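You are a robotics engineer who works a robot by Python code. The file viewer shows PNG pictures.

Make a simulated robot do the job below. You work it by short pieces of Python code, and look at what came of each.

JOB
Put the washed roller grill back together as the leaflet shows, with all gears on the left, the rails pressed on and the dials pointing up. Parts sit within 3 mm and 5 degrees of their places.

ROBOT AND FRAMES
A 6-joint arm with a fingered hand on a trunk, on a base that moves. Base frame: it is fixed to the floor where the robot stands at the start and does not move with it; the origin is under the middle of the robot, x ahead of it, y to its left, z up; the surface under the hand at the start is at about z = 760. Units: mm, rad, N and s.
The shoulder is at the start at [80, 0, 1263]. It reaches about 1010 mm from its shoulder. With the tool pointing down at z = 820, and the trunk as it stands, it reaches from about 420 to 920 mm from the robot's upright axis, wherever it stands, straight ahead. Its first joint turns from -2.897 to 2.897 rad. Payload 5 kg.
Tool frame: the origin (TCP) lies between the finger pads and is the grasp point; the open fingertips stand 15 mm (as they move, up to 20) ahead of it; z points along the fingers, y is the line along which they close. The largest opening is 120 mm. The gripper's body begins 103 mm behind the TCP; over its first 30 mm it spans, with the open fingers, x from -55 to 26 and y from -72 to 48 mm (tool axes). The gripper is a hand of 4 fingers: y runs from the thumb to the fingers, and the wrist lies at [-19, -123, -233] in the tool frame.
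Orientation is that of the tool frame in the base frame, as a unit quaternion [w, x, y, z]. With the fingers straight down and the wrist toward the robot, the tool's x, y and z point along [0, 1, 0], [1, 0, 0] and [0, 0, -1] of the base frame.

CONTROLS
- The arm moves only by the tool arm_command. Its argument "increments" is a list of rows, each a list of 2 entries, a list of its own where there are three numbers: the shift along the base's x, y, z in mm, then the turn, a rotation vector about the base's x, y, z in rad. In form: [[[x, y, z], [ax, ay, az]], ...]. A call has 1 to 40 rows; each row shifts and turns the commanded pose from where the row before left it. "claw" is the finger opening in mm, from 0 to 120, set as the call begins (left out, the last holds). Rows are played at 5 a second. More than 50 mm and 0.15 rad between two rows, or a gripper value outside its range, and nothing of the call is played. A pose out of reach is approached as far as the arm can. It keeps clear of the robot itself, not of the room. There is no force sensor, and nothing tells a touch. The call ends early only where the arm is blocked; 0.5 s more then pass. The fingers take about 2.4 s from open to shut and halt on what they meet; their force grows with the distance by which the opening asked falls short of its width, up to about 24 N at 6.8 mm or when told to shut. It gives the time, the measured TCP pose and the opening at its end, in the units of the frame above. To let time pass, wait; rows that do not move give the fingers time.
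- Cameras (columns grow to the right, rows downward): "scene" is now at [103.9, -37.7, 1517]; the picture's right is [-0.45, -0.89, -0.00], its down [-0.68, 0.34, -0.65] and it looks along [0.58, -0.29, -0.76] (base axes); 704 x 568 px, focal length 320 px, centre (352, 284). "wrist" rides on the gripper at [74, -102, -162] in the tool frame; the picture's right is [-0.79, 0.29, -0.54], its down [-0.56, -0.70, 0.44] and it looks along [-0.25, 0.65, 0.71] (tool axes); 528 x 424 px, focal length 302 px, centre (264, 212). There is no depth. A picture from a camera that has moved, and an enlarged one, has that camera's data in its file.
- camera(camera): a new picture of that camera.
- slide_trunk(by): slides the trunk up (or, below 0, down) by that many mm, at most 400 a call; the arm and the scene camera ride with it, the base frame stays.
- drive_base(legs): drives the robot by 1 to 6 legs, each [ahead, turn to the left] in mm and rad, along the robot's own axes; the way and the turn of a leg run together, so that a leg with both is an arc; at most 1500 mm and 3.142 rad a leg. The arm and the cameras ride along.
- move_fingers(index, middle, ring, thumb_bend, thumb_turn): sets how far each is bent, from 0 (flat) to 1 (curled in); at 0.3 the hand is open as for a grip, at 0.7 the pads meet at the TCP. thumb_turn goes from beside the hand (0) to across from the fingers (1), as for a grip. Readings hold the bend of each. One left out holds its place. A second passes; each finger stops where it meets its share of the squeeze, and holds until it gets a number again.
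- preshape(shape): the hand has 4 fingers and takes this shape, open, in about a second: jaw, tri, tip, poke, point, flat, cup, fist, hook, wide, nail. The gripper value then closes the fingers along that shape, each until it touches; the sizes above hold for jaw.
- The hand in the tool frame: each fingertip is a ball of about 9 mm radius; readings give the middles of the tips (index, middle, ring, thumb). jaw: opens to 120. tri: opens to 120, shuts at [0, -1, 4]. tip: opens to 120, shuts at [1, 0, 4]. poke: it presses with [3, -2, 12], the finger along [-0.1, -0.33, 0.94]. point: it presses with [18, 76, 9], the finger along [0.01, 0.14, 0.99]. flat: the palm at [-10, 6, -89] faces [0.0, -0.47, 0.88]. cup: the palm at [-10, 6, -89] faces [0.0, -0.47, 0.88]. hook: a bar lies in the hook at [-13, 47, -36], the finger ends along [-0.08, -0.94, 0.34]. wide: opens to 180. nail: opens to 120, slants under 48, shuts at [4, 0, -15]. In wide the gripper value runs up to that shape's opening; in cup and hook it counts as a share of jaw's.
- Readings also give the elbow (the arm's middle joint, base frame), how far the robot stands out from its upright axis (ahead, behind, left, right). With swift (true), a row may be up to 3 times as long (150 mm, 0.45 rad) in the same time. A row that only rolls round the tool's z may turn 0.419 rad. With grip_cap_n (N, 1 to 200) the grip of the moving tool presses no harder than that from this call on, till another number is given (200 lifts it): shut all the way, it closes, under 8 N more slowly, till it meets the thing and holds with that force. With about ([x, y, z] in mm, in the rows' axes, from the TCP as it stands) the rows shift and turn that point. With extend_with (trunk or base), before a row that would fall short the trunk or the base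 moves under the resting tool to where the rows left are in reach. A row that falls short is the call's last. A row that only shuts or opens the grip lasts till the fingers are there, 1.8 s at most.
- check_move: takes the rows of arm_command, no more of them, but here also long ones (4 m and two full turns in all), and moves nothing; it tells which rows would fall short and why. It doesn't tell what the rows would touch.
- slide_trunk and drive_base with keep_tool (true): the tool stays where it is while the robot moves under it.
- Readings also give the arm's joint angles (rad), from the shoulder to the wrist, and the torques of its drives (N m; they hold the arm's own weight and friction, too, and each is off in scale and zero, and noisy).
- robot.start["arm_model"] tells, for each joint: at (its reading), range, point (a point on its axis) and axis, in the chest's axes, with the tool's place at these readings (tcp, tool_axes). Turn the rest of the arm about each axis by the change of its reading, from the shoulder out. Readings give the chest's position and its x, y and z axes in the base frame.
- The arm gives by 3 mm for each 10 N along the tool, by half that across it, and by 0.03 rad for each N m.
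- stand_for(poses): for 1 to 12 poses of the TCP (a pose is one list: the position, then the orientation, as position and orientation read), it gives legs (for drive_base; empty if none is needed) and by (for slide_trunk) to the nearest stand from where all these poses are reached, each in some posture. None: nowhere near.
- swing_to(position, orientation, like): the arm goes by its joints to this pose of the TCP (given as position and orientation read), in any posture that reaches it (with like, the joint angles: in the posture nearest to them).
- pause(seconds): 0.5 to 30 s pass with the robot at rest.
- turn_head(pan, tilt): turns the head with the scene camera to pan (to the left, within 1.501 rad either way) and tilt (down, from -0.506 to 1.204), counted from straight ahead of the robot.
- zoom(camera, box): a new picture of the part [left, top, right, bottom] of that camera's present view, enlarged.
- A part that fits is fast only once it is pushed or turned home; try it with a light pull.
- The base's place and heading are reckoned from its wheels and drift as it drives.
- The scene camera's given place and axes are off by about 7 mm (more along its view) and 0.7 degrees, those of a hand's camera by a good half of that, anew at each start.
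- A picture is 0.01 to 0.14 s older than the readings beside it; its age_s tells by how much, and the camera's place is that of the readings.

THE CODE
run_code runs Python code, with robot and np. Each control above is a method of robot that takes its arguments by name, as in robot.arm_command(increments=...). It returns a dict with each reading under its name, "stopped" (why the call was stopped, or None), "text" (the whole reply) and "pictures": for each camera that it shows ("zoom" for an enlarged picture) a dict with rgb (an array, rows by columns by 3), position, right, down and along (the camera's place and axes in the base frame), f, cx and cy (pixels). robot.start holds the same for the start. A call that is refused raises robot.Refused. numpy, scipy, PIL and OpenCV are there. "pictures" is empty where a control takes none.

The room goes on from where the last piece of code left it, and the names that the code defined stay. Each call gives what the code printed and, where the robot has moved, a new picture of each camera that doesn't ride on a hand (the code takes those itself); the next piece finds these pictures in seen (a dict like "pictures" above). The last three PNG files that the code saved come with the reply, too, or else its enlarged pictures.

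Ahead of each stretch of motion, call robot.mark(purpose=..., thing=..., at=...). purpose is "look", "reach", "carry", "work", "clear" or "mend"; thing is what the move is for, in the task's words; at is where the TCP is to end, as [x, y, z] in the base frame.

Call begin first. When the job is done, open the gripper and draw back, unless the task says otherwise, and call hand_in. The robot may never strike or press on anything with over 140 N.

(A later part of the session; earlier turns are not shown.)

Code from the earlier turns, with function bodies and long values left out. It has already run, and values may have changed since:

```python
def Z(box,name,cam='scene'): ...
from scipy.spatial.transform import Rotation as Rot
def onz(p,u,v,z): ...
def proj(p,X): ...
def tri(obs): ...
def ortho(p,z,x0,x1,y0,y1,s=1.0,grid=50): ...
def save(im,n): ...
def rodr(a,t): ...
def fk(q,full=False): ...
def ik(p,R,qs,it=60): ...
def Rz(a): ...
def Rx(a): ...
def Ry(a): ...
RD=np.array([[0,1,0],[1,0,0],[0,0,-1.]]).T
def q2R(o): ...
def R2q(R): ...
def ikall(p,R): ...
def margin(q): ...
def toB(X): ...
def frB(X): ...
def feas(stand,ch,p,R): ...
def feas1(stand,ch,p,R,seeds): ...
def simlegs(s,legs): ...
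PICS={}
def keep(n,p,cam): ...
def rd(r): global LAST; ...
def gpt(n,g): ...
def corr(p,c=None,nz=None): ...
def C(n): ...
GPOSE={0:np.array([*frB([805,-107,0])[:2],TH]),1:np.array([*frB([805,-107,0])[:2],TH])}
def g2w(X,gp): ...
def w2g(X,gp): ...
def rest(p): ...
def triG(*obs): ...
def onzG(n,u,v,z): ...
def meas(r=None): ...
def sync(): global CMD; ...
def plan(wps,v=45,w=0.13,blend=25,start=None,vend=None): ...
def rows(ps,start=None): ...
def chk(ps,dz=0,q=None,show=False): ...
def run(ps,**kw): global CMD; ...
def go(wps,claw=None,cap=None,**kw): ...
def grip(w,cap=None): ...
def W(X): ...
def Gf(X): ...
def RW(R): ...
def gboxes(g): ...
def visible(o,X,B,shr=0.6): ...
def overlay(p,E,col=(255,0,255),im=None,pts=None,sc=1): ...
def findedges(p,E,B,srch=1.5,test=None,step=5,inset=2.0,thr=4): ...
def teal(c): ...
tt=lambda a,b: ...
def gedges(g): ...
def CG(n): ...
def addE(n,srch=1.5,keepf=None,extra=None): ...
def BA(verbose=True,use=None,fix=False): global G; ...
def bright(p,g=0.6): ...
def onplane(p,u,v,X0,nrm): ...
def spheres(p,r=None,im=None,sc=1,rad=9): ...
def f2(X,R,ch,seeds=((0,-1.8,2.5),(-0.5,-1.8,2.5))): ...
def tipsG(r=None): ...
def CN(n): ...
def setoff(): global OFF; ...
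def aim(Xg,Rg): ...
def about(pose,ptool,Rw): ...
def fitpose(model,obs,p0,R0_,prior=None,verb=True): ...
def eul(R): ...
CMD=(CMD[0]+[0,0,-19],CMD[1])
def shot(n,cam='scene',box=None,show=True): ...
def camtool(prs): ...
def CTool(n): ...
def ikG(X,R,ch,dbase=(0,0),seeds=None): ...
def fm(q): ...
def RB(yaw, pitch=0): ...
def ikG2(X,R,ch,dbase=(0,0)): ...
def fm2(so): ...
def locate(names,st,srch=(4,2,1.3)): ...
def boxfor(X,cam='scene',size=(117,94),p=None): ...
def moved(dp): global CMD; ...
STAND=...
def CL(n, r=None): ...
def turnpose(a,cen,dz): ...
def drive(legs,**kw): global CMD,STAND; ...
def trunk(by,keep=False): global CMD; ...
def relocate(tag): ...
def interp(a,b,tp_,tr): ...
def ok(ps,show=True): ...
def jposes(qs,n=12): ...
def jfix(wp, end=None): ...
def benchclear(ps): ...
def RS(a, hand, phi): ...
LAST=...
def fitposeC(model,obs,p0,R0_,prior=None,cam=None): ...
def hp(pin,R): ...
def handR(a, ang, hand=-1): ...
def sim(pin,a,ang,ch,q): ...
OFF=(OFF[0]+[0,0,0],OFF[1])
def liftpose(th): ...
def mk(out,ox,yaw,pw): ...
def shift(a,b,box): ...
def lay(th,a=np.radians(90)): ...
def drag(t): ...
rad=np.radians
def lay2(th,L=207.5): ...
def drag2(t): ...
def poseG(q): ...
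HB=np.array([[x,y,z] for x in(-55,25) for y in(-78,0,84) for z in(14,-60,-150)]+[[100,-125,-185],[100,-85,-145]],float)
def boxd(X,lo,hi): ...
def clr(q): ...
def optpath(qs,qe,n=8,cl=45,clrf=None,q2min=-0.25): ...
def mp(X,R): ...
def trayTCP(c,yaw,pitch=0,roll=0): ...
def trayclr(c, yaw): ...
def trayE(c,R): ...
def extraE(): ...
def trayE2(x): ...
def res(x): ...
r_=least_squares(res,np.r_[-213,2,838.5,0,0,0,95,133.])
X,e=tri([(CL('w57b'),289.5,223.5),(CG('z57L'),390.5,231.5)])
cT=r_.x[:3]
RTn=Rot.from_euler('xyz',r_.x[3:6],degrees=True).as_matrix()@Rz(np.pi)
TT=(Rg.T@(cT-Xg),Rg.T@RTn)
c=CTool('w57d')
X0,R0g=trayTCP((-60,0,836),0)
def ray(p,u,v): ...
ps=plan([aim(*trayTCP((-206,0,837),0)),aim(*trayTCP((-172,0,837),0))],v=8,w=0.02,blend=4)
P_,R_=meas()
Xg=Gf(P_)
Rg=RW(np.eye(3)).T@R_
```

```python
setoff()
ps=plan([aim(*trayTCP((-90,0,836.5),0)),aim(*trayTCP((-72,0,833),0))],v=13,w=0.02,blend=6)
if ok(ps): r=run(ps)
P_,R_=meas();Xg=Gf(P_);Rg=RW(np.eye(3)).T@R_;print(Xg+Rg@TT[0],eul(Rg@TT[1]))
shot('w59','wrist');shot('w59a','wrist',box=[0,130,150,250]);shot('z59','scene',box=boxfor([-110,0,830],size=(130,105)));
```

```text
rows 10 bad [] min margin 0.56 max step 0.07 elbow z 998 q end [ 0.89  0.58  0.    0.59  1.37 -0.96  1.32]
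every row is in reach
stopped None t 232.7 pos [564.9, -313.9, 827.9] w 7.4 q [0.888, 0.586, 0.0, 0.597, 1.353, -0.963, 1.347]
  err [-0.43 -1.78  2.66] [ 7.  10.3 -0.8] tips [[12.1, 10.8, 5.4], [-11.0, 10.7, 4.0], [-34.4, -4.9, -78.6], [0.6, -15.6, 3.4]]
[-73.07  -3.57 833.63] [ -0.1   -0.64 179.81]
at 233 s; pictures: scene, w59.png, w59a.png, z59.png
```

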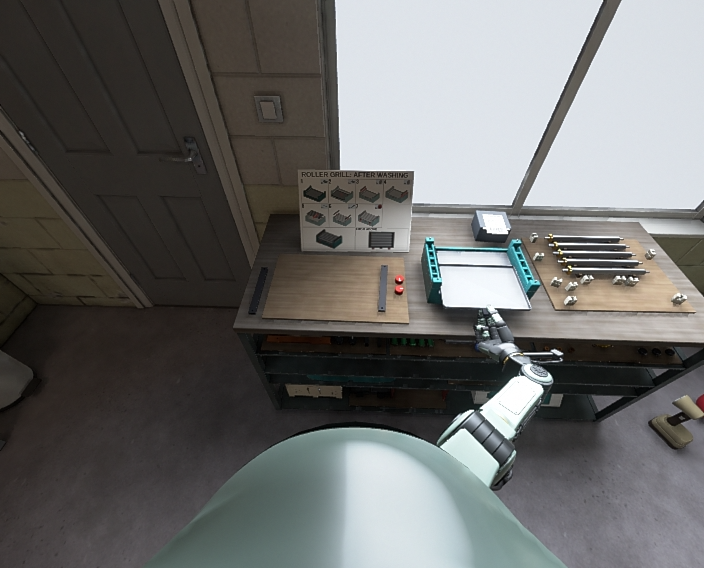

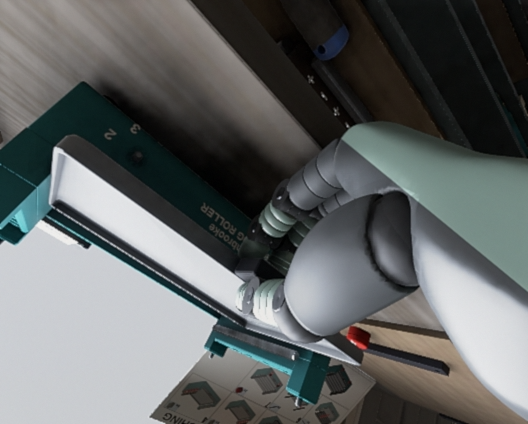

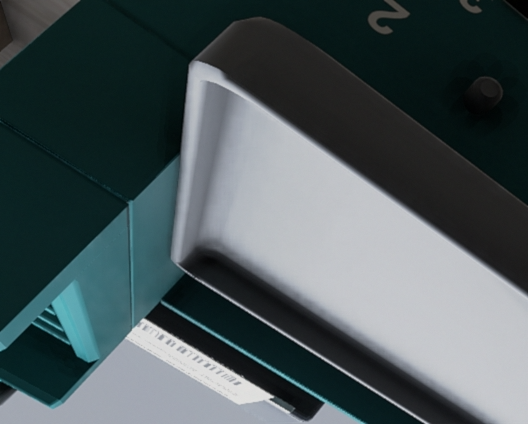

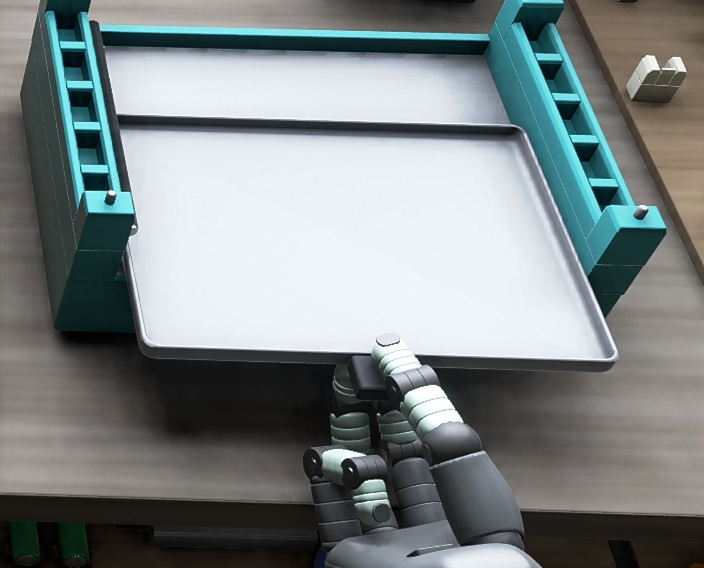

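```python
FT=np.array([0.4,20.5,4.7])
def push(x,z=829.5,y=0,pt=-12,yaw=0):
    R=RB(yaw,pt);return np.array([x,y,z])-R@FT,R
for x in(-215,-205,-160,-126):
    for pt in(-8,-15,-25):
        X,R=push(x,pt=pt);print(x,pt,np.round(X),fm2([q for q in ikG2(X,R,1368.5) if q[5]<0]),[np.round(q[3],2) for q in ikG2(X,R,1368.5) if q[5]<0])
print(onzG('z59',347,356,832),onzG('z59',356,391,832),onzG('z59',141,350,832),onzG('z59',618,358,832),onzG('z59',522,126,832))
```

```text
-215 -8 [-217.    0.  850.] 0.74(0.3 0.6 -1.2 2.3) [np.float64(1.35)]
-215 -15 [-214.    0.  851.] 0.66(0.4 0.5 -1.3 2.3) [np.float64(1.35)]
-215 -25 [-211.    0.  850.] 0.57(0.5 0.3 -1.4 2.4) [np.float64(1.31)]
-205 -8 [-207.    0.  850.] 0.74(0.4 0.6 -1.1 2.3) [np.float64(1.32)]
-205 -15 [-204.    0.  851.] 0.65(0.4 0.5 -1.3 2.4) [np.float64(1.32)]
-205 -25 [-201.    0.  850.] 0.56(0.5 0.3 -1.4 2.4) [np.float64(1.28)]
-160 -8 [-162.    0.  850.] 0.72(0.5 0.6 -1.1 2.3) [np.float64(1.18)]
-160 -15 [-159.    0.  851.] 0.63(0.5 0.4 -1.2 2.4) [np.float64(1.17)]
-160 -25 [-156.    0.  850.] 0.54(0.6 0.3 -1.3 2.5) [np.float64(1.1)]
-126 -8 [-128.    0.  850.] 0.71(0.5 0.6 -1.0 2.3) [np.float64(1.04)]
-126 -15 [-125.    0.  851.] 0.62(0.6 0.4 -1.1 2.4) [np.float64(1.02)]
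-126 -25 [-122.    0.  850.] 0.53(0.7 0.3 -1.2 2.5) [np.float64(0.94)]
[-165.39   15.63  832.  ] [-189.76   16.08  832.  ] [-165.45  132.48  832.  ] [-161.12 -138.4   832.  ] [  22.4  -137.21  832.  ]
at 233 s; pictures: none, as the robot has not moved
```

```python
c0=CMD
r=go([(c0[0]+RW(np.eye(3))@[0,2.3,0.3],c0[1])],v=3)
P_,R_=meas();setoff();Xg=Gf(P_);Rg=RW(np.eye(3)).T@R_;mid=Xg+Rg@[0.5,-2.5,4];print(mid,eul(Rg))
robot.mark(purpose='clear',thing='tray',at=W(np.array([-217,0,850.])).tolist())
def mp2(X,R): return aim(np.array(X,float)-R@[0.5,-2.5,4],R)
a=mp2(mid+[0,0,0.5],RB(11,11))
r=run(plan([a],v=5,w=0.03),claw=22.)
print(tipsG());shot('z60','scene',box=boxfor([-110,0,830],size=(130,105)));shot('w60','wrist',box=[180,150,360,330]);
```

```text
rows 3 bad [] min margin 0.53 max step 0.04 elbow z 1052 q end [ 0.89  0.58  0.    0.58  1.38 -0.96  1.31]
stopped None t 233.8 pos [565.7, -310.9, 827.7] w 7.3 q [0.887, 0.572, 0.0, 0.621, 1.347, -0.965, 1.353]
  err [-0.42 -0.94  2.16] [ 0.9  8.8 -1.6] tips [[12.1, 10.8, 5.4], [-11.8, 9.7, 4.0], [-34.4, -4.9, -78.6], [0.3, -17.2, 3.0]]
[-169.82    1.96  831.14] [-75.23  -0.87 -78.77]
stopped None t 235.2 pos [566.9, -311.0, 831.4] w 23.6 q [0.88, 0.546, 0.0, 0.726, 1.227, -0.979, 1.506]
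  err [ 0.98 -1.14  5.13] [6.3 0.3 1.6] tips [[11.6, 20.6, 4.6], [-12.1, 20.4, 2.8], [-31.7, -7.9, -66.8], [0.3, -21.0, 2.4]]
[[-161.27   -7.5   812.04]
 [-167.63   15.4   812.04]
 [-243.84   20.22  826.12]
 [-173.61    1.31  852.46]]
at 235 s; pictures: scene, z60.png, w60.png
```

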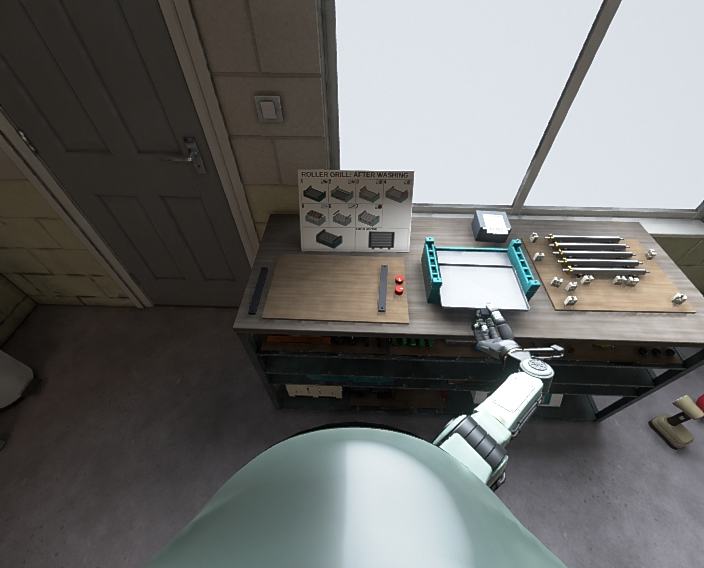

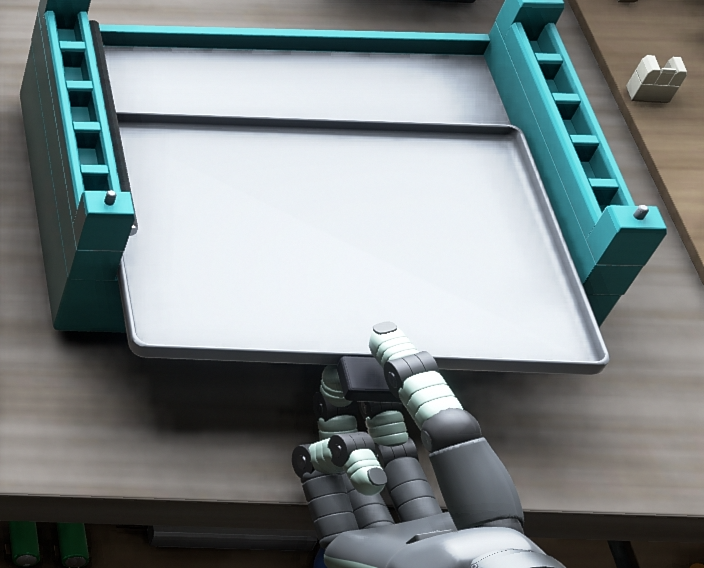

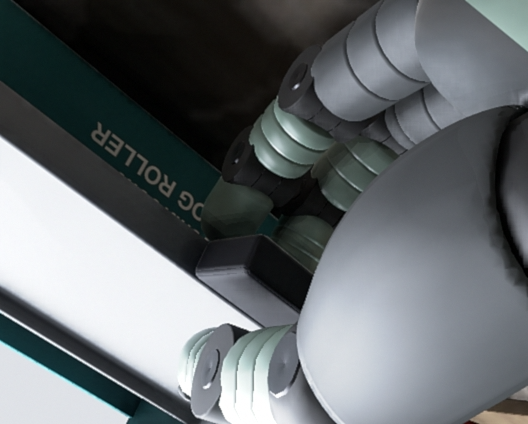

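```python
print(LAST['chest position'],LAST['joint torques'])
OFF=(OFF[0]*[1,1,0]+[0,0,2.0],OFF[1])
def ft(X,R): return aim(np.array(X,float)-R@FT,R)
wp=[ft((-185,3.5,809),RB(10,4)),ft((-213,3,810),RB(6,-4)),ft((-219,3,822),RB(2,-10)),ft((-214,3,829.5),RB(0,-12))]
ps=plan(wp,v=12,w=0.07,blend=6)
if ok(ps): r=run(ps)
print(tipsG(),LAST['joint torques']);shot('z61','scene',box=boxfor([-110,0,830],size=(130,105)));shot('w61','wrist',box=[150,170,330,350]);
```

```text
[43.1, 293.4, 1370.1] [-1.48, 17.69, -1.14, 6.93, 0.2, -0.06, -0.16]
rows 9 bad [] min margin 0.70 max step 0.13 elbow z 1003 q end [ 0.81  0.37  0.    1.35  0.52 -1.21  2.3 ]
every row is in reach
stopped None t 237.9 pos [529.2, -292.4, 848.9] w 21.8 q [0.808, 0.367, 0.0, 1.353, 0.527, -1.208, 2.3]
  err [1.23 1.78 0.37] [-0.4 -4.   3.9] tips [[11.3, 20.3, 5.5], [-11.6, 20.1, 5.3], [-33.2, -8.3, -66.2], [-0.2, -20.5, 4.1]]
[[-212.24   -4.7   827.88]
 [-212.52   18.2   828.19]
 [-277.2    39.31  870.1 ]
 [-205.69    6.71  868.2 ]] [-1.32, 19.07, -1.01, 10.52, 0.85, 1.0, -0.14]
at 238 s; pictures: scene, z61.png, w61.png
```

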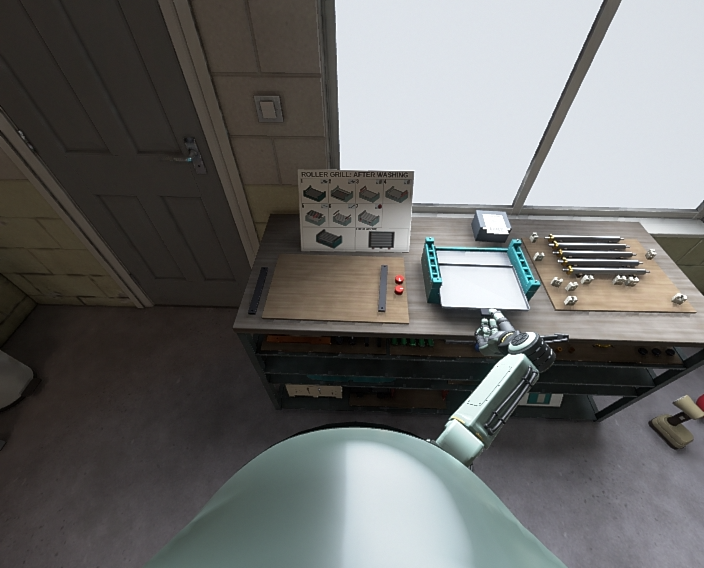

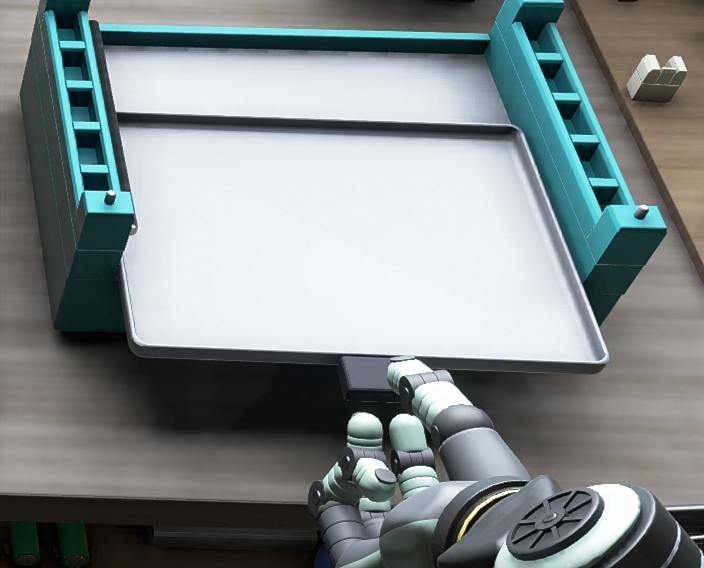

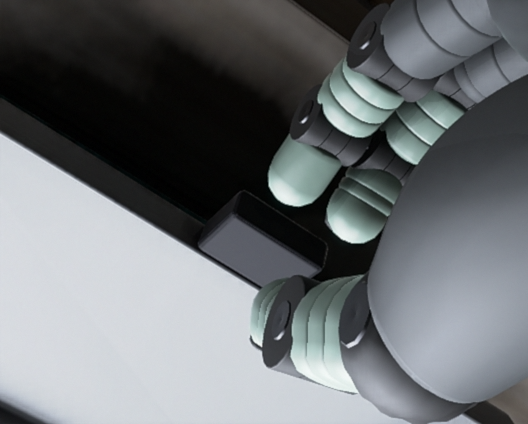

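```python
HM2={'tR':np.array([117,17,0.]),'bR':np.array([117,17,-10.]),'tL':np.array([117,-17,0.]),'bL':np.array([117,-17,-10.]),'iR':np.array([93,17,0.])}
pH,RH=fitposeC(HM2,{'w61':{'tR':(232,214),'bR':(244,189),'tL':(321,271),'bL':(329,245),'iR':(196,247)},'z61':{'tL':(347,391),'bL':(344,401)}},np.array([-73,2,832.]),Rz(np.pi),prior=np.array([3,3,3,.002,.002,.02]))
print(pH,eul(RH),pH+RH@[117,0,-5])
print(onzG('z61',127,350,832),onzG('z61',609,360,832),onzG('z61',521,126,832),onzG('z61',300,117,832),onzG('z61',500,123,832))
```

```text
w61 [[0.9, -0.2], [-0.3, 0.4], [0.3, -0.8], [-0.6, -0.1], [-0.1, 0.4]]
   z61 [[0.8, -0.4], [-0.7, -0.2]]
   sd [0.58 1.37 0.6  0.11 0.11 0.66]
[-74.91   3.57 835.25] [ -0.01  -0.02 179.44] [-191.9     4.71  830.29]
[-165.63  140.21  832.  ] [-162.69 -132.65  832.  ] [  21.97 -136.27  832.  ] [ 24.91   2.9  832.  ] [  24.17 -123.64  832.  ]
at 238 s; pictures: none, as the robot has not moved
```

```python
setoff();FT=np.array([-0.15,20.2,5.4])
robot.mark(purpose='work',thing='tray (push it to the back wall)',at=W(np.array([-128,0,850.])).tolist())
ps=plan([ft((-205,4.7,831.5),RB(0,-12)),ft((-170,2,831.5),RB(0,-12)),ft((-131,0.5,831.5),RB(0,-12))],v=10,w=0.07,blend=3)
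if ok(ps): r=run(ps)
print(tipsG(),LAST['joint torques']);shot('z62','scene',box=boxfor([-10,0,830],size=(130,105)));shot('w62','wrist');shot('w62a','wrist',box=[150,170,330,350]);
```

```text
rows 11 bad [] min margin 0.65 max step 0.04 elbow z 1005 q end [ 0.71  0.56  0.    1.06  0.48 -1.08  2.35]
every row is in reach
stopped None t 240.5 pos [603.4, -326.7, 854.1] w 21.8 q [0.712, 0.559, 0.0, 1.061, 0.487, -1.08, 2.353]
  err [0.95 1.47 2.09] [ 2.5 -4.3  0.3] tips [[11.3, 20.3, 5.5], [-11.6, 20.1, 5.3], [-33.2, -8.3, -66.2], [-0.2, -20.5, 4.1]]
[[-131.14  -11.29  833.07]
 [-131.21   11.61  833.37]
 [-195.14   33.32  876.12]
 [-123.96    0.07  873.29]] [-0.9, 22.56, -1.43, 10.05, 0.83, 1.13, -0.15]
at 240 s; pictures: scene, z62.png, w62.png, w62a.png
```

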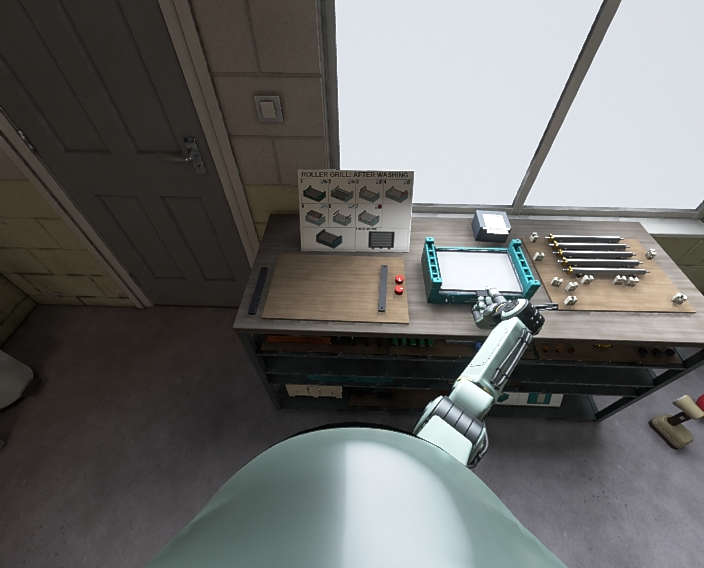

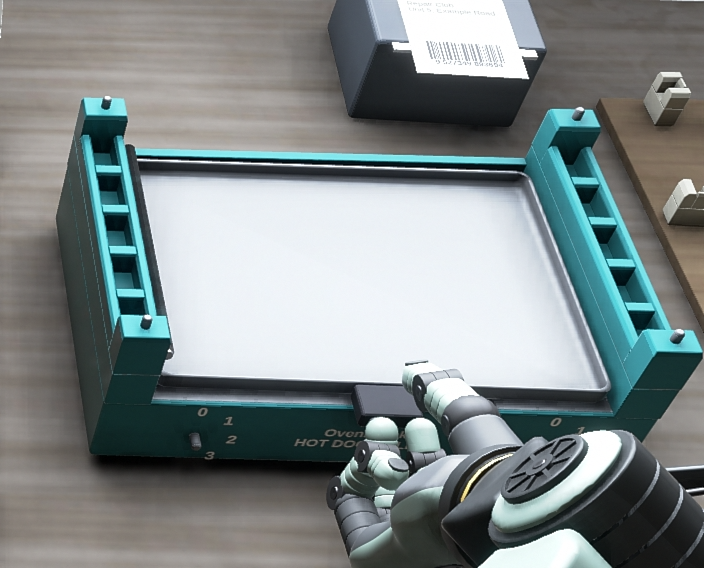

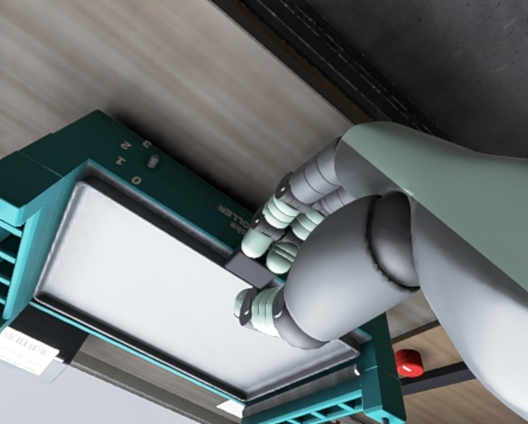

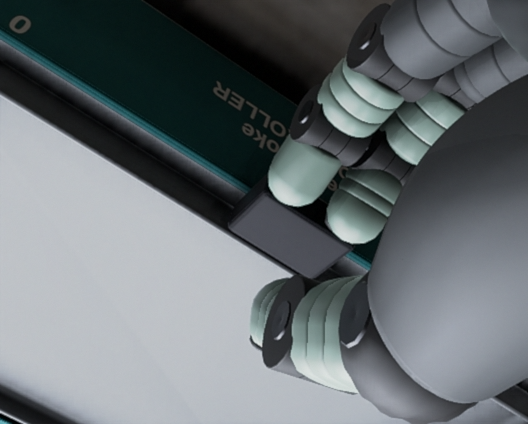

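```python
shot('z62b','scene',box=boxfor([90,-100,832],size=(44,35.5)));shot('z62c','scene',box=boxfor([-95,-110,828],size=(44,35.5)));shot('w62b','wrist',box=[10,260,130,356]);
```

```text
at 240 s; pictures: z62b.png, z62c.png, w62b.png
```

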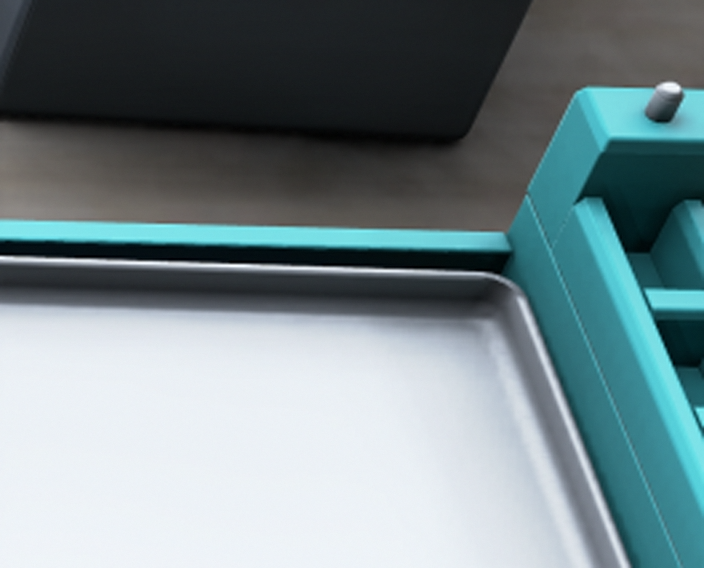

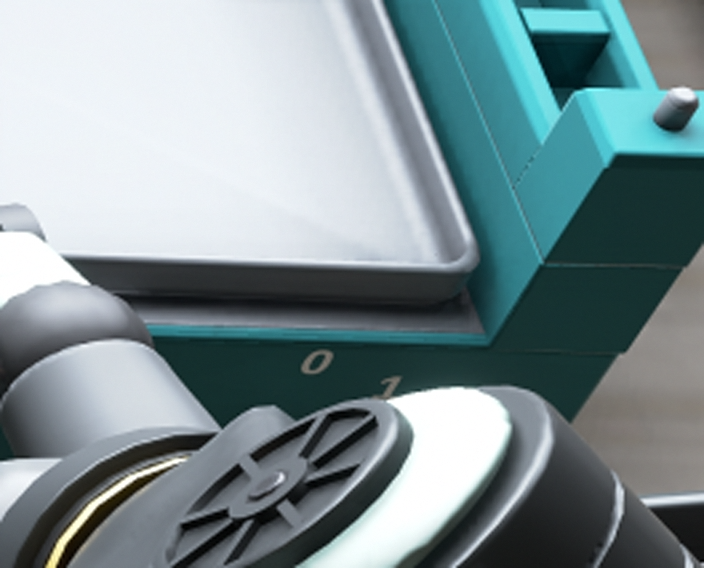

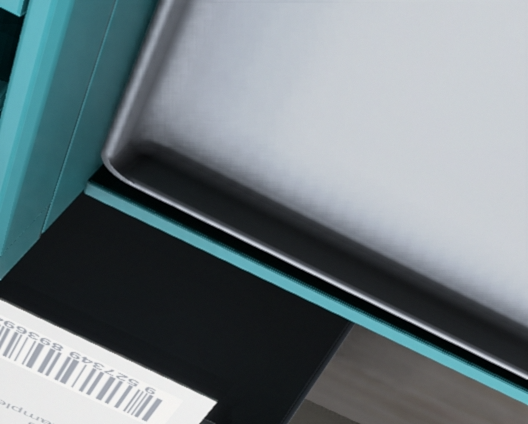

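```python
def lineX(obs):
    # line along y: solve x,z from rays
    A=[];b=[]
    for c,u,v in obs:
        o,d=ray(c,u+.5,v+.5);n=np.array([d[2],-d[0]]);n/=np.linalg.norm(n);A.append(n);b.append(n@o[[0,2]])
    return np.linalg.lstsq(np.array(A),np.array(b),rcond=None)[0]
cs=CG('z62b');cw=CL('w62b')
print('wall',lineX([(cs,250,247),(cw,300,279)]),'rim',lineX([(cs,250,261),(cw,300,272)]))
for z in(832,833.5,835): print(z,onzG('z62b',250,261,z),onzG('z62c',250,267,z),onzG('z62c',250,259,z))
print(onzG('z62b',250,247,835.8),onzG('z62c',300,303,821.5),onzG('z62c',300,329,821.5),onzG('z62c',300,338,821.5))
col=PICS['w62b']['rgb'][255:300,300].astype(int);print([(255+i,int(c.sum())) for i,c in enumerate(col)])
col=PICS['z62b']['rgb'][215:280,250].astype(int);print([(215+i,int(c.sum())) for i,c in enumerate(col)])
```

```text
wall [ 97.   835.95] rim [ 91.45 836.82]
832 [ 96.66 -79.09 832.  ] [-94.59 -88.58 832.  ] [-92.48 -89.16 832.  ]
833.5 [ 95.04 -78.21 833.5 ] [-95.85 -87.68 833.5 ] [-93.75 -88.26 833.5 ]
835 [ 93.42 -77.33 835.  ] [-97.11 -86.77 835.  ] [-95.01 -87.36 835.  ]
[ 97.16 -77.98 835.8 ] [ -94.91 -102.35  821.5 ] [-101.73 -100.41  821.5 ] [-104.07  -99.74  821.5 ]
[(255, 97), (256, 97), (257, 97), (258, 101), (259, 120), (260, 160), (261, 195), (262, 218), (263, 291), (264, 425), (265, 538), (266, 621), (267, 591), (268, 380), (269, 139), (270, 4), (271, 8), (272, 14), (273, 9), (274, 11), (275, 8), (276, 13), (277, 16), (278, 17), (279, 23), (280, 81), (281, 153), (282, 151), (283, 230), (284, 311), (285, 394), (286, 470), (287, 474), (288, 465), (289, 463), (290, 459), (291, 462), (292, 463), (293, 461), (294, 475), (295, 472), (296, 314), (297, 124), (298, 45), (299, 56)]
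[(215, 294), (216, 291), (217, 294), (218, 293), (219, 297), (220, 294), (221, 289), (222, 292), (223, 301), (224, 315), (225, 368), (226, 455), (227, 540), (228, 596), (229, 593), (230, 573), (231, 576), (232, 578), (233, 578), (234, 577), (235, 580), (236, 577), (237, 576), (238, 580), (239, 584), (240, 598), (241, 581), (242, 550), (243, 500), (244, 388), (245, 270), (246, 153), (247, 71), (248, 52), (249, 34), (250, 30), (251, 32), (252, 36), (253, 34), (254, 34), (255, 29), (256, 35), (257, 36), (258, 39), (259, 39), (260, 23), (261, 2), (262, 45), (263, 243), (264, 487), (265, 672), (266, 699), (267, 632), (268, 554), (269, 476), (270, 397), (271, 305), (272, 249), (273, 193), (274, 168), (275, 163), (276, 155), (277, 153), (278, 153), (279, 155)]
at 240 s; pictures: none, as the robot has not moved
```

```python
c0=CMD;tq=np.array(LAST['joint torques']);t0=tipsG()
r=go([(c0[0]+RW(np.eye(3))@[5.5,0,0],c0[1])],v=2.5)
print(tipsG()-t0,np.array(LAST['joint torques'])-tq)
shot('z63b','scene',box=boxfor([90,-100,832],size=(44,35.5)));shot('z63c','scene',box=boxfor([-95,-110,828],size=(44,35.5)),show=False);shot('w63b','wrist',box=[10,260,130,356]);
col=PICS['z63b']['rgb'][215:280,250].astype(int);print([(215+i,int(c.sum())) for i,c in enumerate(col)])
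```

```text
rows 5 bad [] min margin 0.65 max step 0.01 elbow z 1045 q end [ 0.71  0.57  0.    1.04  0.48 -1.07  2.35]
stopped None t 241.9 pos [606.3, -329.2, 853.1] w 22.1 q [0.709, 0.571, 0.0, 1.038, 0.485, -1.073, 2.351]
  err [-1.32  0.87  1.09] [ 5.2 -0.6 -0.1] tips [[11.3, 20.3, 5.5], [-10.7, 20.4, 4.2], [-33.2, -8.3, -66.2], [-0.2, -20.5, 4.1]]
[[ 3.49 -1.32 -1.02]
 [ 2.36 -2.22 -1.05]
 [ 3.7  -1.34 -0.68]
 [ 3.67 -1.37 -1.04]] [-1.56  2.27  0.22  1.6   0.34  0.4  -0.07]
[(215, 287), (216, 295), (217, 289), (218, 293), (219, 288), (220, 294), (221, 289), (222, 296), (223, 303), (224, 315), (225, 374), (226, 462), (227, 549), (228, 598), (229, 592), (230, 578), (231, 575), (232, 579), (233, 580), (234, 576), (235, 579), (236, 578), (237, 579), (238, 576), (239, 586), (240, 593), (241, 578), (242, 546), (243, 490), (244, 395), (245, 299), (246, 200), (247, 91), (248, 28), (249, 113), (250, 317), (251, 551), (252, 683), (253, 677), (254, 603), (255, 520), (256, 442), (257, 347), (258, 269), (259, 220), (260, 178), (261, 159), (262, 159), (263, 155), (264, 155), (265, 153), (266, 150), (267, 146), (268, 147), (269, 144), (270, 141), (271, 137), (272, 138), (273, 135), (274, 130), (275, 129), (276, 120), (277, 118), (278, 120), (279, 125)]
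at 242 s; pictures: scene, z63b.png, w63b.png
```

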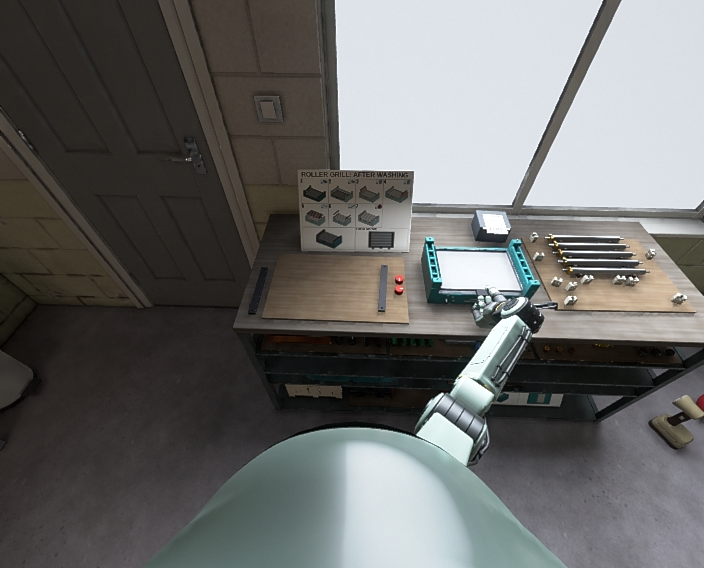

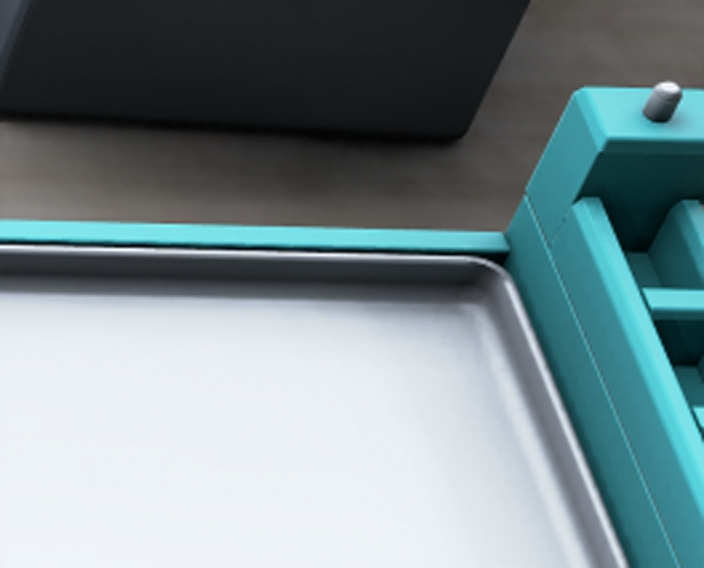

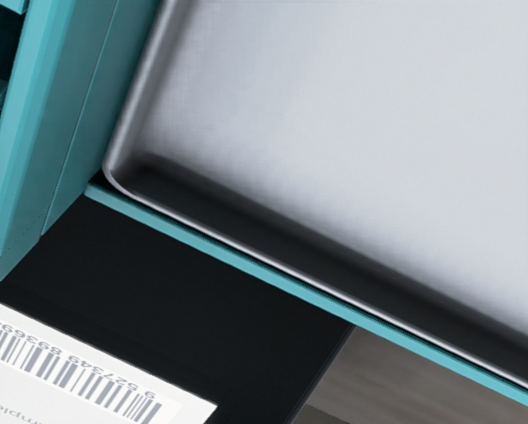

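```python
p=shot('s63','scene',show=False);shot('z63d','scene',box=[600,370,704,470]);shot('z63e','scene',box=[515,222,704,322])
print(onzG('s63',650,422,0),onzG('s63',672,447,0),onzG('s63',692,440,0),onzG('s63',597,418,0),onzG('s63',281,408,0))
for nm,u,v in[('b',535,237),('b',539,258),('b',557,283),('b',572,288),('b',571,301),('b',588,281),('b',620,281),('b',633,283),('b',651,255),('b',680,300)]: print(np.round(onzG('s63',u,v,785)))
print(LAST['stands out'],LAST['trunk travel left (down, up)'])
```

```text
[ -205.79 -1045.12     0.  ] [ -316.42 -1083.79     0.  ] [ -281.92 -1196.6      0.  ] [-196.11 -795.23    0.  ] [-205.38  769.91    0.  ]
[ 229. -299.  785.]
[ 110. -274.  785.]
[ -13. -295.  785.]
[ -34. -338.  785.]
[ -91. -311.  785.]
[   1. -407.  785.]
[   5. -518.  785.]
[  -3. -559.  785.]
[ 141. -701.  785.]
[ -73. -675.  785.]
[754.0, 296.0, 338.0, 498.0] [-649.0, 191.0]
at 242 s; pictures: z63d.png, z63e.png
```

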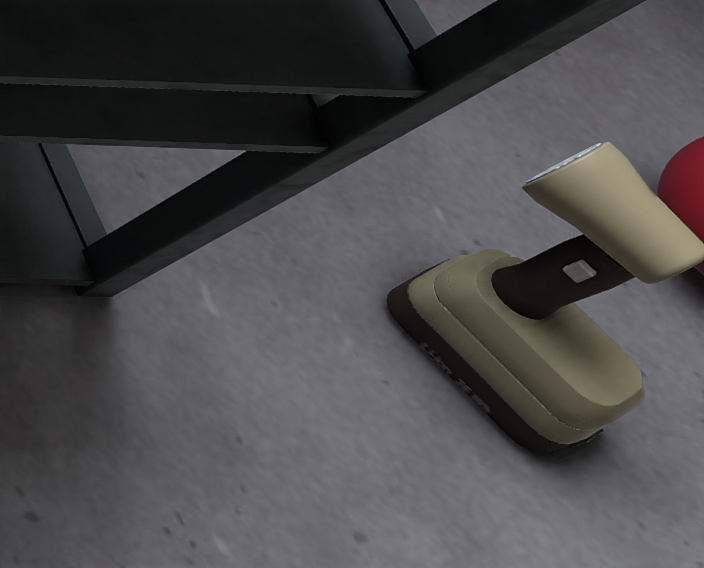

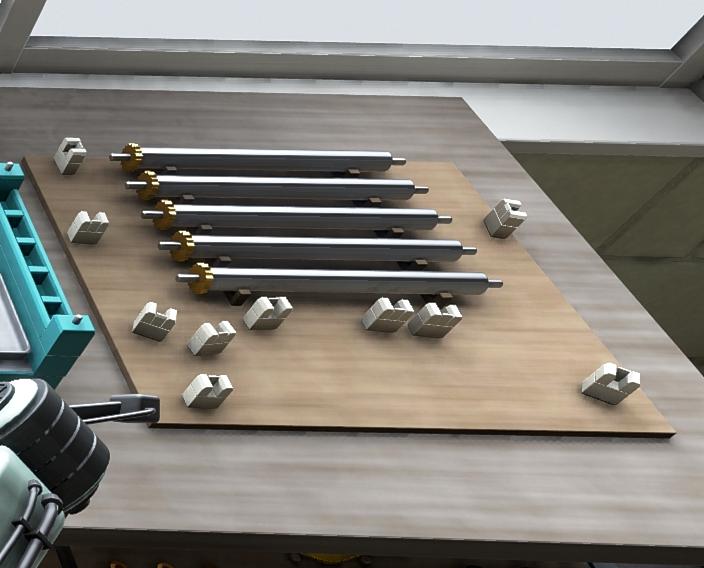

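```python
def ikS(X,R,bx,by,ch,hd=0,seed=None):
    Rb=Rz(rad(hd));pc=Rb.T@(np.array(X,float)-[bx,by,ch]);Rc=Rb.T@R
    az=-np.arctan2(pc[1],pc[0]-80);best=None
    for s in ([seed] if seed is not None else [[az,0.5,0,1.0,0,-1,q7] for q7 in(0,-1.5,1.5)]):
        q,e=ik(pc,Rc,s)
        if e<1e-3 and q[5]<0 and (best is None or margin(q)>margin(best)):best=q
    return best
def RDy(y,tilt=0): return Rz(rad(y))@Ry(rad(-tilt))@RD   # tilt>0: fingers point forward
tests={'L-72':((-72,150,862),RDy(90)),'L72':((72,150,862),RDy(90)),'Lup':((-72,150,930),RDy(90)),'R-72':((-72,-150,862),RDy(90)),'R72':((72,-150,862),RDy(90)),'Rup':((-72,-150,930),RDy(90)),
 'b1':((229,-299,785),RDy(90)),'b2':((110,-274,785),RDy(0)),'b5':((-91,-311,785),RDy(0)),'b9':((141,-701,785),RDy(-90)),'b9+':((141,-701,785),RDy(60)),'b10':((-73,-675,785),RDy(0)),'r5':((240,-490,790),RDy(0)),'r5t':((240,-490,790),RDy(0,30)),'r1':((60,-490,790),RDy(0)),'rp':((72,0,875),RDy(0,30)),'rpf':((-72,0,875),RDy(0,30)),'rp0':((-72,0,930),RDy(0,0))}
for bx,by,ch in[(-620,-340,1370),(-620,-340,1320),(-620,-420,1340),(-620,-280,1340),(-580,-380,1370)]:
    print(bx,by,ch,' '.join('%s:%s'%(k,(lambda q:'--' if q is None else '%.2f'%margin(q))(ikS(X,R,bx,by,ch))) for k,(X,R) in tests.items()))
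```

```text
-620 -340 1370 L-72:0.63 L72:-- Lup:0.47 R-72:0.19 R72:0.39 Rup:0.05 b1:-- b2:0.93 b5:0.59 b9:-- b9+:-- b10:0.70 r5:-- r5t:0.65 r1:0.85 rp:1.12 rpf:0.80 rp0:0.34
-620 -340 1320 L-72:0.51 L72:-- Lup:0.37 R-72:0.09 R72:0.28 Rup:-- b1:-- b2:0.79 b5:0.47 b9:-- b9+:-- b10:0.57 r5:0.50 r5t:0.91 r1:0.72 rp:1.01 rpf:0.68 rp0:0.22
-620 -420 1340 L-72:0.73 L72:-- Lup:0.57 R-72:0.23 R72:0.42 Rup:0.09 b1:-- b2:0.85 b5:0.55 b9:-- b9+:-- b10:0.63 r5:0.59 r5t:0.94 r1:0.77 rp:1.03 rpf:0.79 rp0:0.30
-620 -280 1340 L-72:0.46 L72:0.46 Lup:0.31 R-72:0.06 R72:0.26 Rup:-- b1:-- b2:0.85 b5:0.53 b9:-- b9+:-- b10:0.64 r5:-- r5t:0.66 r1:0.78 rp:0.93 rpf:0.60 rp0:0.25
-580 -380 1370 L-72:0.66 L72:-- Lup:0.50 R-72:0.22 R72:0.36 Rup:0.07 b1:-- b2:0.88 b5:0.51 b9:0.49 b9+:-- b10:0.65 r5:0.75 r5t:0.98 r1:0.81 rp:1.03 rpf:0.79 rp0:0.29
at 242 s; pictures: none, as the robot has not moved
```

```python
def RP(yaw,lean): return Rz(rad(yaw-90))@Ry(rad(-lean))@Rz(rad(90))@RD
for lean in(20,30):
  tests={'L-72':((-72,150,862),RP(90,lean)),'L72':((72,150,862),RP(90,lean)),'Lup':((-72,150,930),RP(90,lean)),'R-72':((-72,-150,862),RP(90,lean)),'R72':((72,-150,862),RP(90,lean)),'Rup':((-72,-150,930),RP(90,lean)),
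 'b1':((229,-299,785),RP(90,lean)),'b1m':((229,-299,785),RP(45,lean)),'b2':((110,-274,785),RP(0,lean)),'b5':((-91,-311,785),RP(0,lean)),'b5up':((-91,-311,900),RP(0,lean)),'b9':((141,-701,785),RP(-90,lean)),'b9+':((141,-701,785),RP(60,lean)),'b10':((-73,-675,785),RP(0,lean)),'r5t':((240,-490,790),RDy(0,30))}
  for bx,by,ch in[(-620,-340,1340),(-620,-380,1300),(-620,-340,1270),(-600,-380,1300)]:
    print(lean,bx,by,ch,' '.join('%s:%s'%(k,(lambda q:'--' if q is None else '%.2f'%margin(q))(ikS(X,R,bx,by,ch))) for k,(X,R) in tests.items()))
```

```text
20 -620 -340 1340 L-72:0.72 L72:0.86 Lup:0.55 R-72:0.36 R72:0.48 Rup:0.20 b1:-- b1m:0.76 b2:0.81 b5:0.57 b5up:0.33 b9:-- b9+:-- b10:0.83 r5t:0.82
20 -620 -380 1300 L-72:0.68 L72:0.78 Lup:0.52 R-72:0.31 R72:0.44 Rup:0.15 b1:-- b1m:0.90 b2:0.70 b5:0.51 b5up:0.19 b9:-- b9+:0.29 b10:0.69 r5t:1.05
20 -620 -340 1270 L-72:0.55 L72:0.75 Lup:0.40 R-72:0.19 R72:0.34 Rup:0.03 b1:-- b1m:0.93 b2:0.64 b5:0.41 b5up:0.13 b9:-- b9+:-- b10:0.64 r5t:1.09
20 -600 -380 1300 L-72:0.66 L72:0.87 Lup:0.50 R-72:0.30 R72:0.42 Rup:0.13 b1:0.37 b1m:0.98 b2:0.67 b5:0.46 b5up:0.17 b9:-- b9+:0.59 b10:0.64 r5t:1.15
30 -620 -340 1340 L-72:0.83 L72:1.01 Lup:0.66 R-72:0.52 R72:0.61 Rup:0.34 b1:-- b1m:0.90 b2:0.80 b5:0.62 b5up:0.34 b9:-- b9+:-- b10:0.81 r5t:0.82
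30 -620 -380 1300 L-72:0.78 L72:0.97 Lup:0.62 R-72:0.46 R72:0.56 Rup:0.28 b1:0.57 b1m:1.02 b2:0.69 b5:0.47 b5up:0.20 b9:-- b9+:0.75 b10:0.66 r5t:1.05
30 -620 -340 1270 L-72:0.66 L72:0.84 Lup:0.49 R-72:0.34 R72:0.45 Rup:0.16 b1:0.67 b1m:1.02 b2:0.65 b5:0.46 b5up:0.16 b9:-- b9+:0.64 b10:0.66 r5t:1.09
30 -600 -380 1300 L-72:0.76 L72:0.95 Lup:0.60 R-72:0.42 R72:0.54 Rup:0.27 b1:0.77 b1m:1.08 b2:0.66 b5:0.46 b5up:0.18 b9:-- b9+:0.74 b10:0.61 r5t:1.15
at 242 s; pictures: none, as the robot has not moved
```

```python
setoff();cp=np.array(LAST['chest position']);cR=np.array(LAST['chest axes']).T
P_,R_=meas();Xg=Gf(P_);Rg=RW(np.eye(3)).T@R_
ps0=plan([aim(Xg+[-55,0,12],Rg)],v=30);qa,_=chk(ps0)
XI=np.array([-450,130,900.]);RI=RDy(-20,8)
qI=ikG(XI,RI,cp[2]);print(qI)
wp=jposes([qa,qI],n=10)
for p,R in wp:
    X=Gf(p+HB@R.T);print(np.round(Gf(p)),round(boxd(X,(-222,-800,600),(300,800,765)).min()),round(boxd(X,(-120,-170,600),(110,170,890)).min()),end=' | ')
wp=[ps0[-1]]+jfix(wp,end=aim(XI,RI))
ps=plan(wp,v=45,w=0.145,blend=12);print(len(ps),ok(ps))
```

```text
rows 4 bad [] min margin 0.65 max step 0.10 elbow z 1019 q end [ 0.77  0.45  0.    1.28  0.49 -1.2   2.35]
[ 0.9  -0.12  0.    2.27  0.36 -1.44 -0.43]
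[-199.   15.  871.] 11 60 | [-219.   33.  876.] 19 76 | [-241.   51.  879.] 42 96 | [-267.   69.  881.] 65 110 | [-295.   86.  881.] 89 126 | [-325.  100.  882.] 109 144 | [-356.  111.  883.] 127 164 | [-388.  120.  886.] 147 188 | [-419.  126.  891.] 169 213 | [-450.  130.  900.] 193 242 | rows 24 bad [] min margin 0.30 max step 0.15 elbow z 960 q end [ 0.9  -0.12  0.    2.26  0.36 -1.43 -0.43]
every row is in reach
24 True
at 242 s; pictures: scene
```

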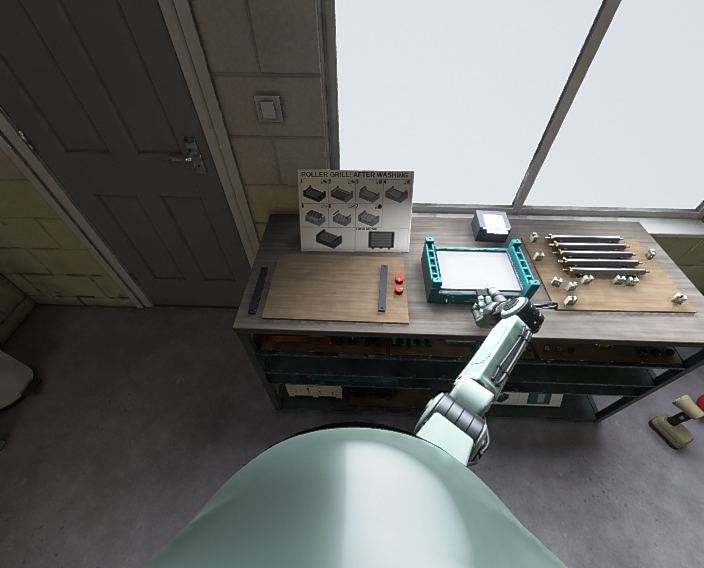

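```python
robot.mark(purpose='clear',thing='tray',at=ps[-1][0].tolist())
r=run(ps)
shot('z64','scene',box=boxfor([-10,0,830],size=(130,105)));shot('z64b','scene',box=boxfor([90,100,832],size=(44,35.5)));shot('z64c','scene',box=boxfor([-95,110,828],size=(44,35.5)));
```

```text
stopped None t 247.1 pos [349.3, -93.7, 901.2] w 22.0 q [0.895, -0.122, 0.0, 2.274, 0.356, -1.442, -0.433]
  err [-2.09  2.12  2.29] [-1.6  1.3 -2.6] tips [[11.3, 20.3, 5.5], [-10.7, 20.4, 4.2], [-33.2, -8.3, -66.2], [-0.2, -20.5, 4.1]]
at 247 s; pictures: scene, z64.png, z64b.png, z64c.png
```

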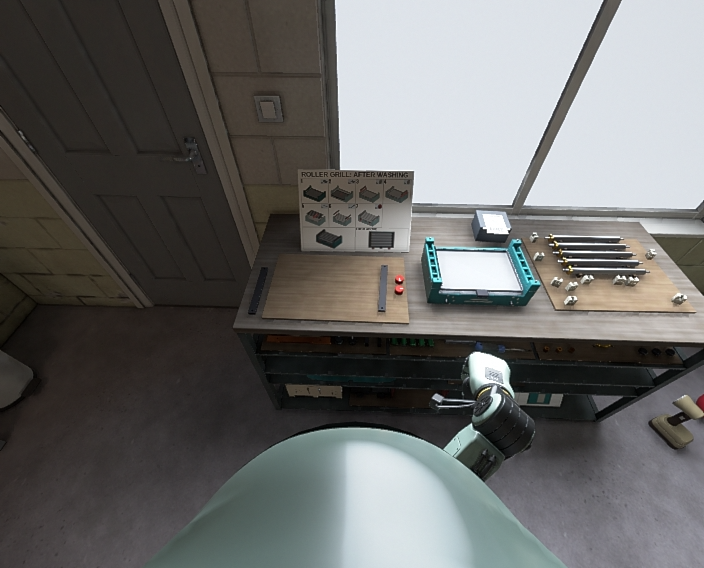

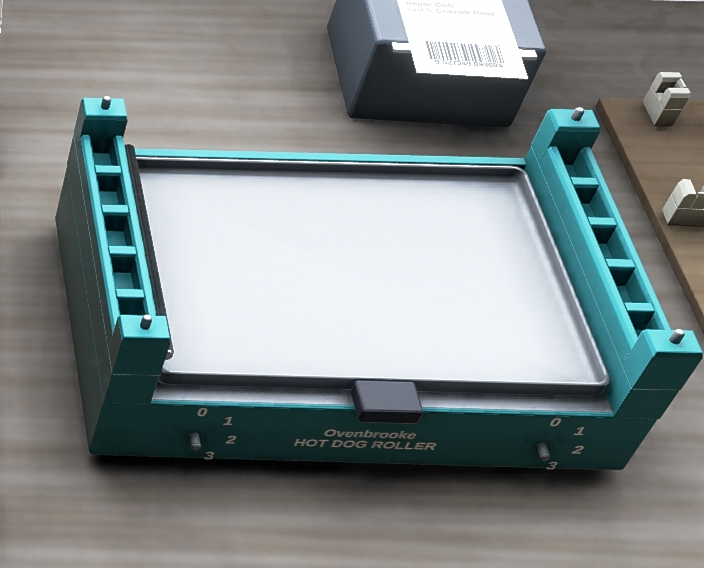

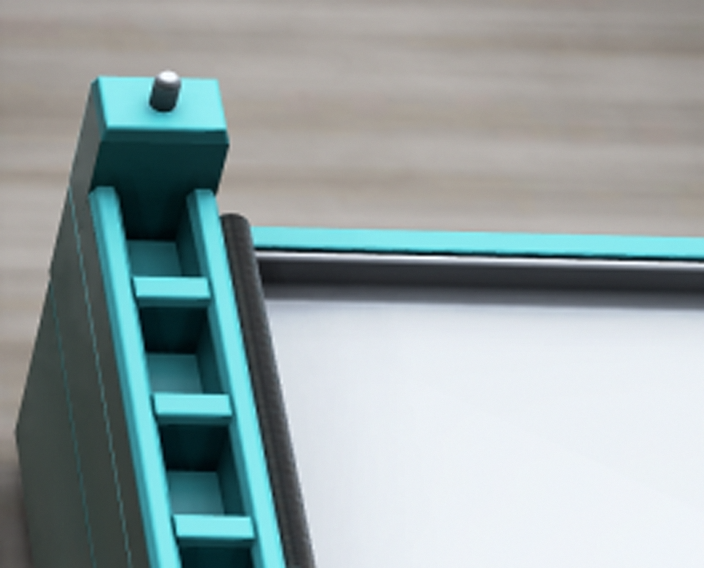

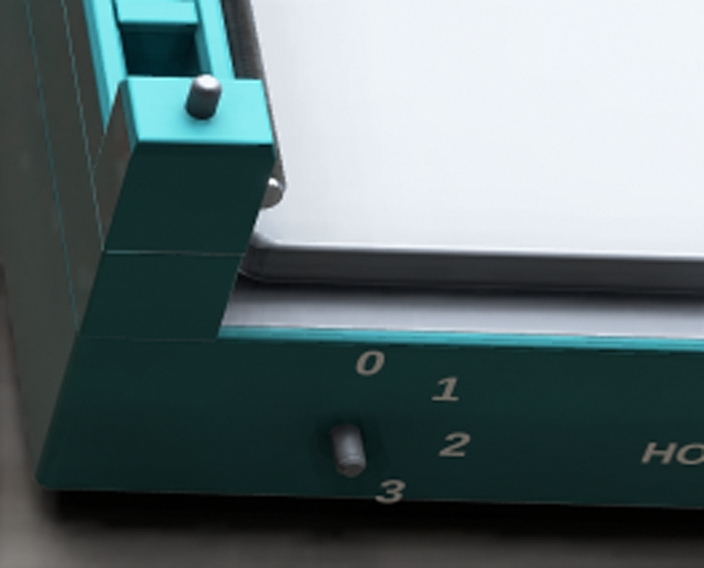

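```python
def robG():
    rb=np.array(LAST['robot x, y, heading']);X=Gf(np.r_[rb[:2],0]);return X[0],X[1],np.degrees(rb[2]-GPOSE[STAND][2])
print(robG())
robot.mark(purpose='reach',thing='bearing blocks (drive along the bench)',at=W(np.array([-190,-670,900.])).tolist())
r=drive([[0,rad(-80.5-robG()[2])]]);print(robG())
```

```text
(np.float64(-870.4814273718373), np.float64(387.94300708285647), np.float64(1.804380929944432))
stopped stopped in leg 1: the robot was blocked (the scanner: something stands in the base's way); the commanded pose is now the measured one t 249.5 pos [334.0, -107.6, 901.9] w 22.0 q [0.895, -0.12, 0.0, 2.272, 0.356, -1.442, -0.431]
[ 44.5  292.3   -0.32] [ 41.1  291.2   -0.37] [473.0, 296.0, 338.0, 338.0]
off [4.58 3.31 2.99]
(np.float64(-873.2926170976799), np.float64(385.73683113218607), np.float64(-0.8885207071704364))
at 250 s; pictures: scene
```

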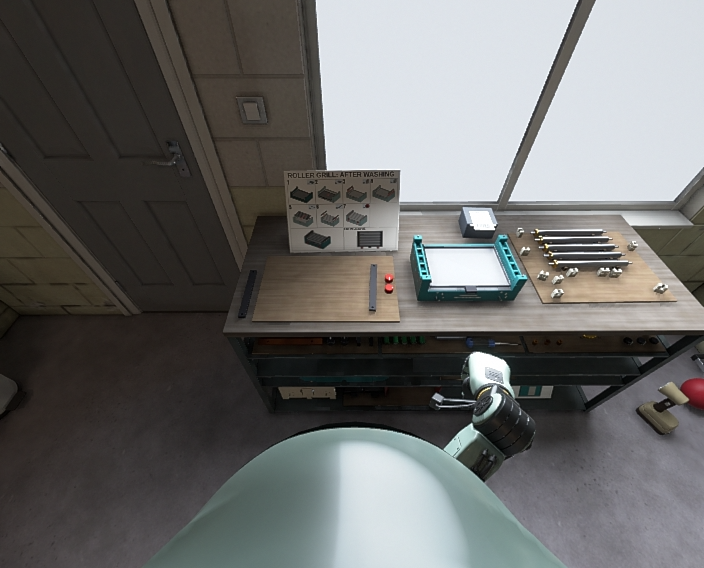

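```python
sync();OFF=(np.zeros(3),np.eye(3))
r=drive([[120,0],[157,rad(-89.1)]]);print(robG())
```

```text
stopped None t 255.3 pos [-187.6, -170.3, 901.8] w 22.0 q [0.897, -0.122, 0.0, 2.274, 0.358, -1.442, -0.431]
[ 41.1  291.2   -0.37] [214.7  117.9   -1.95] [472.0, 296.0, 338.0, 338.0]
off [-0.53  0.62 -0.1 ]
(np.float64(-650.536635927905), np.float64(283.0254741501519), np.float64(-91.47314811735359))
at 255 s; pictures: scene
```

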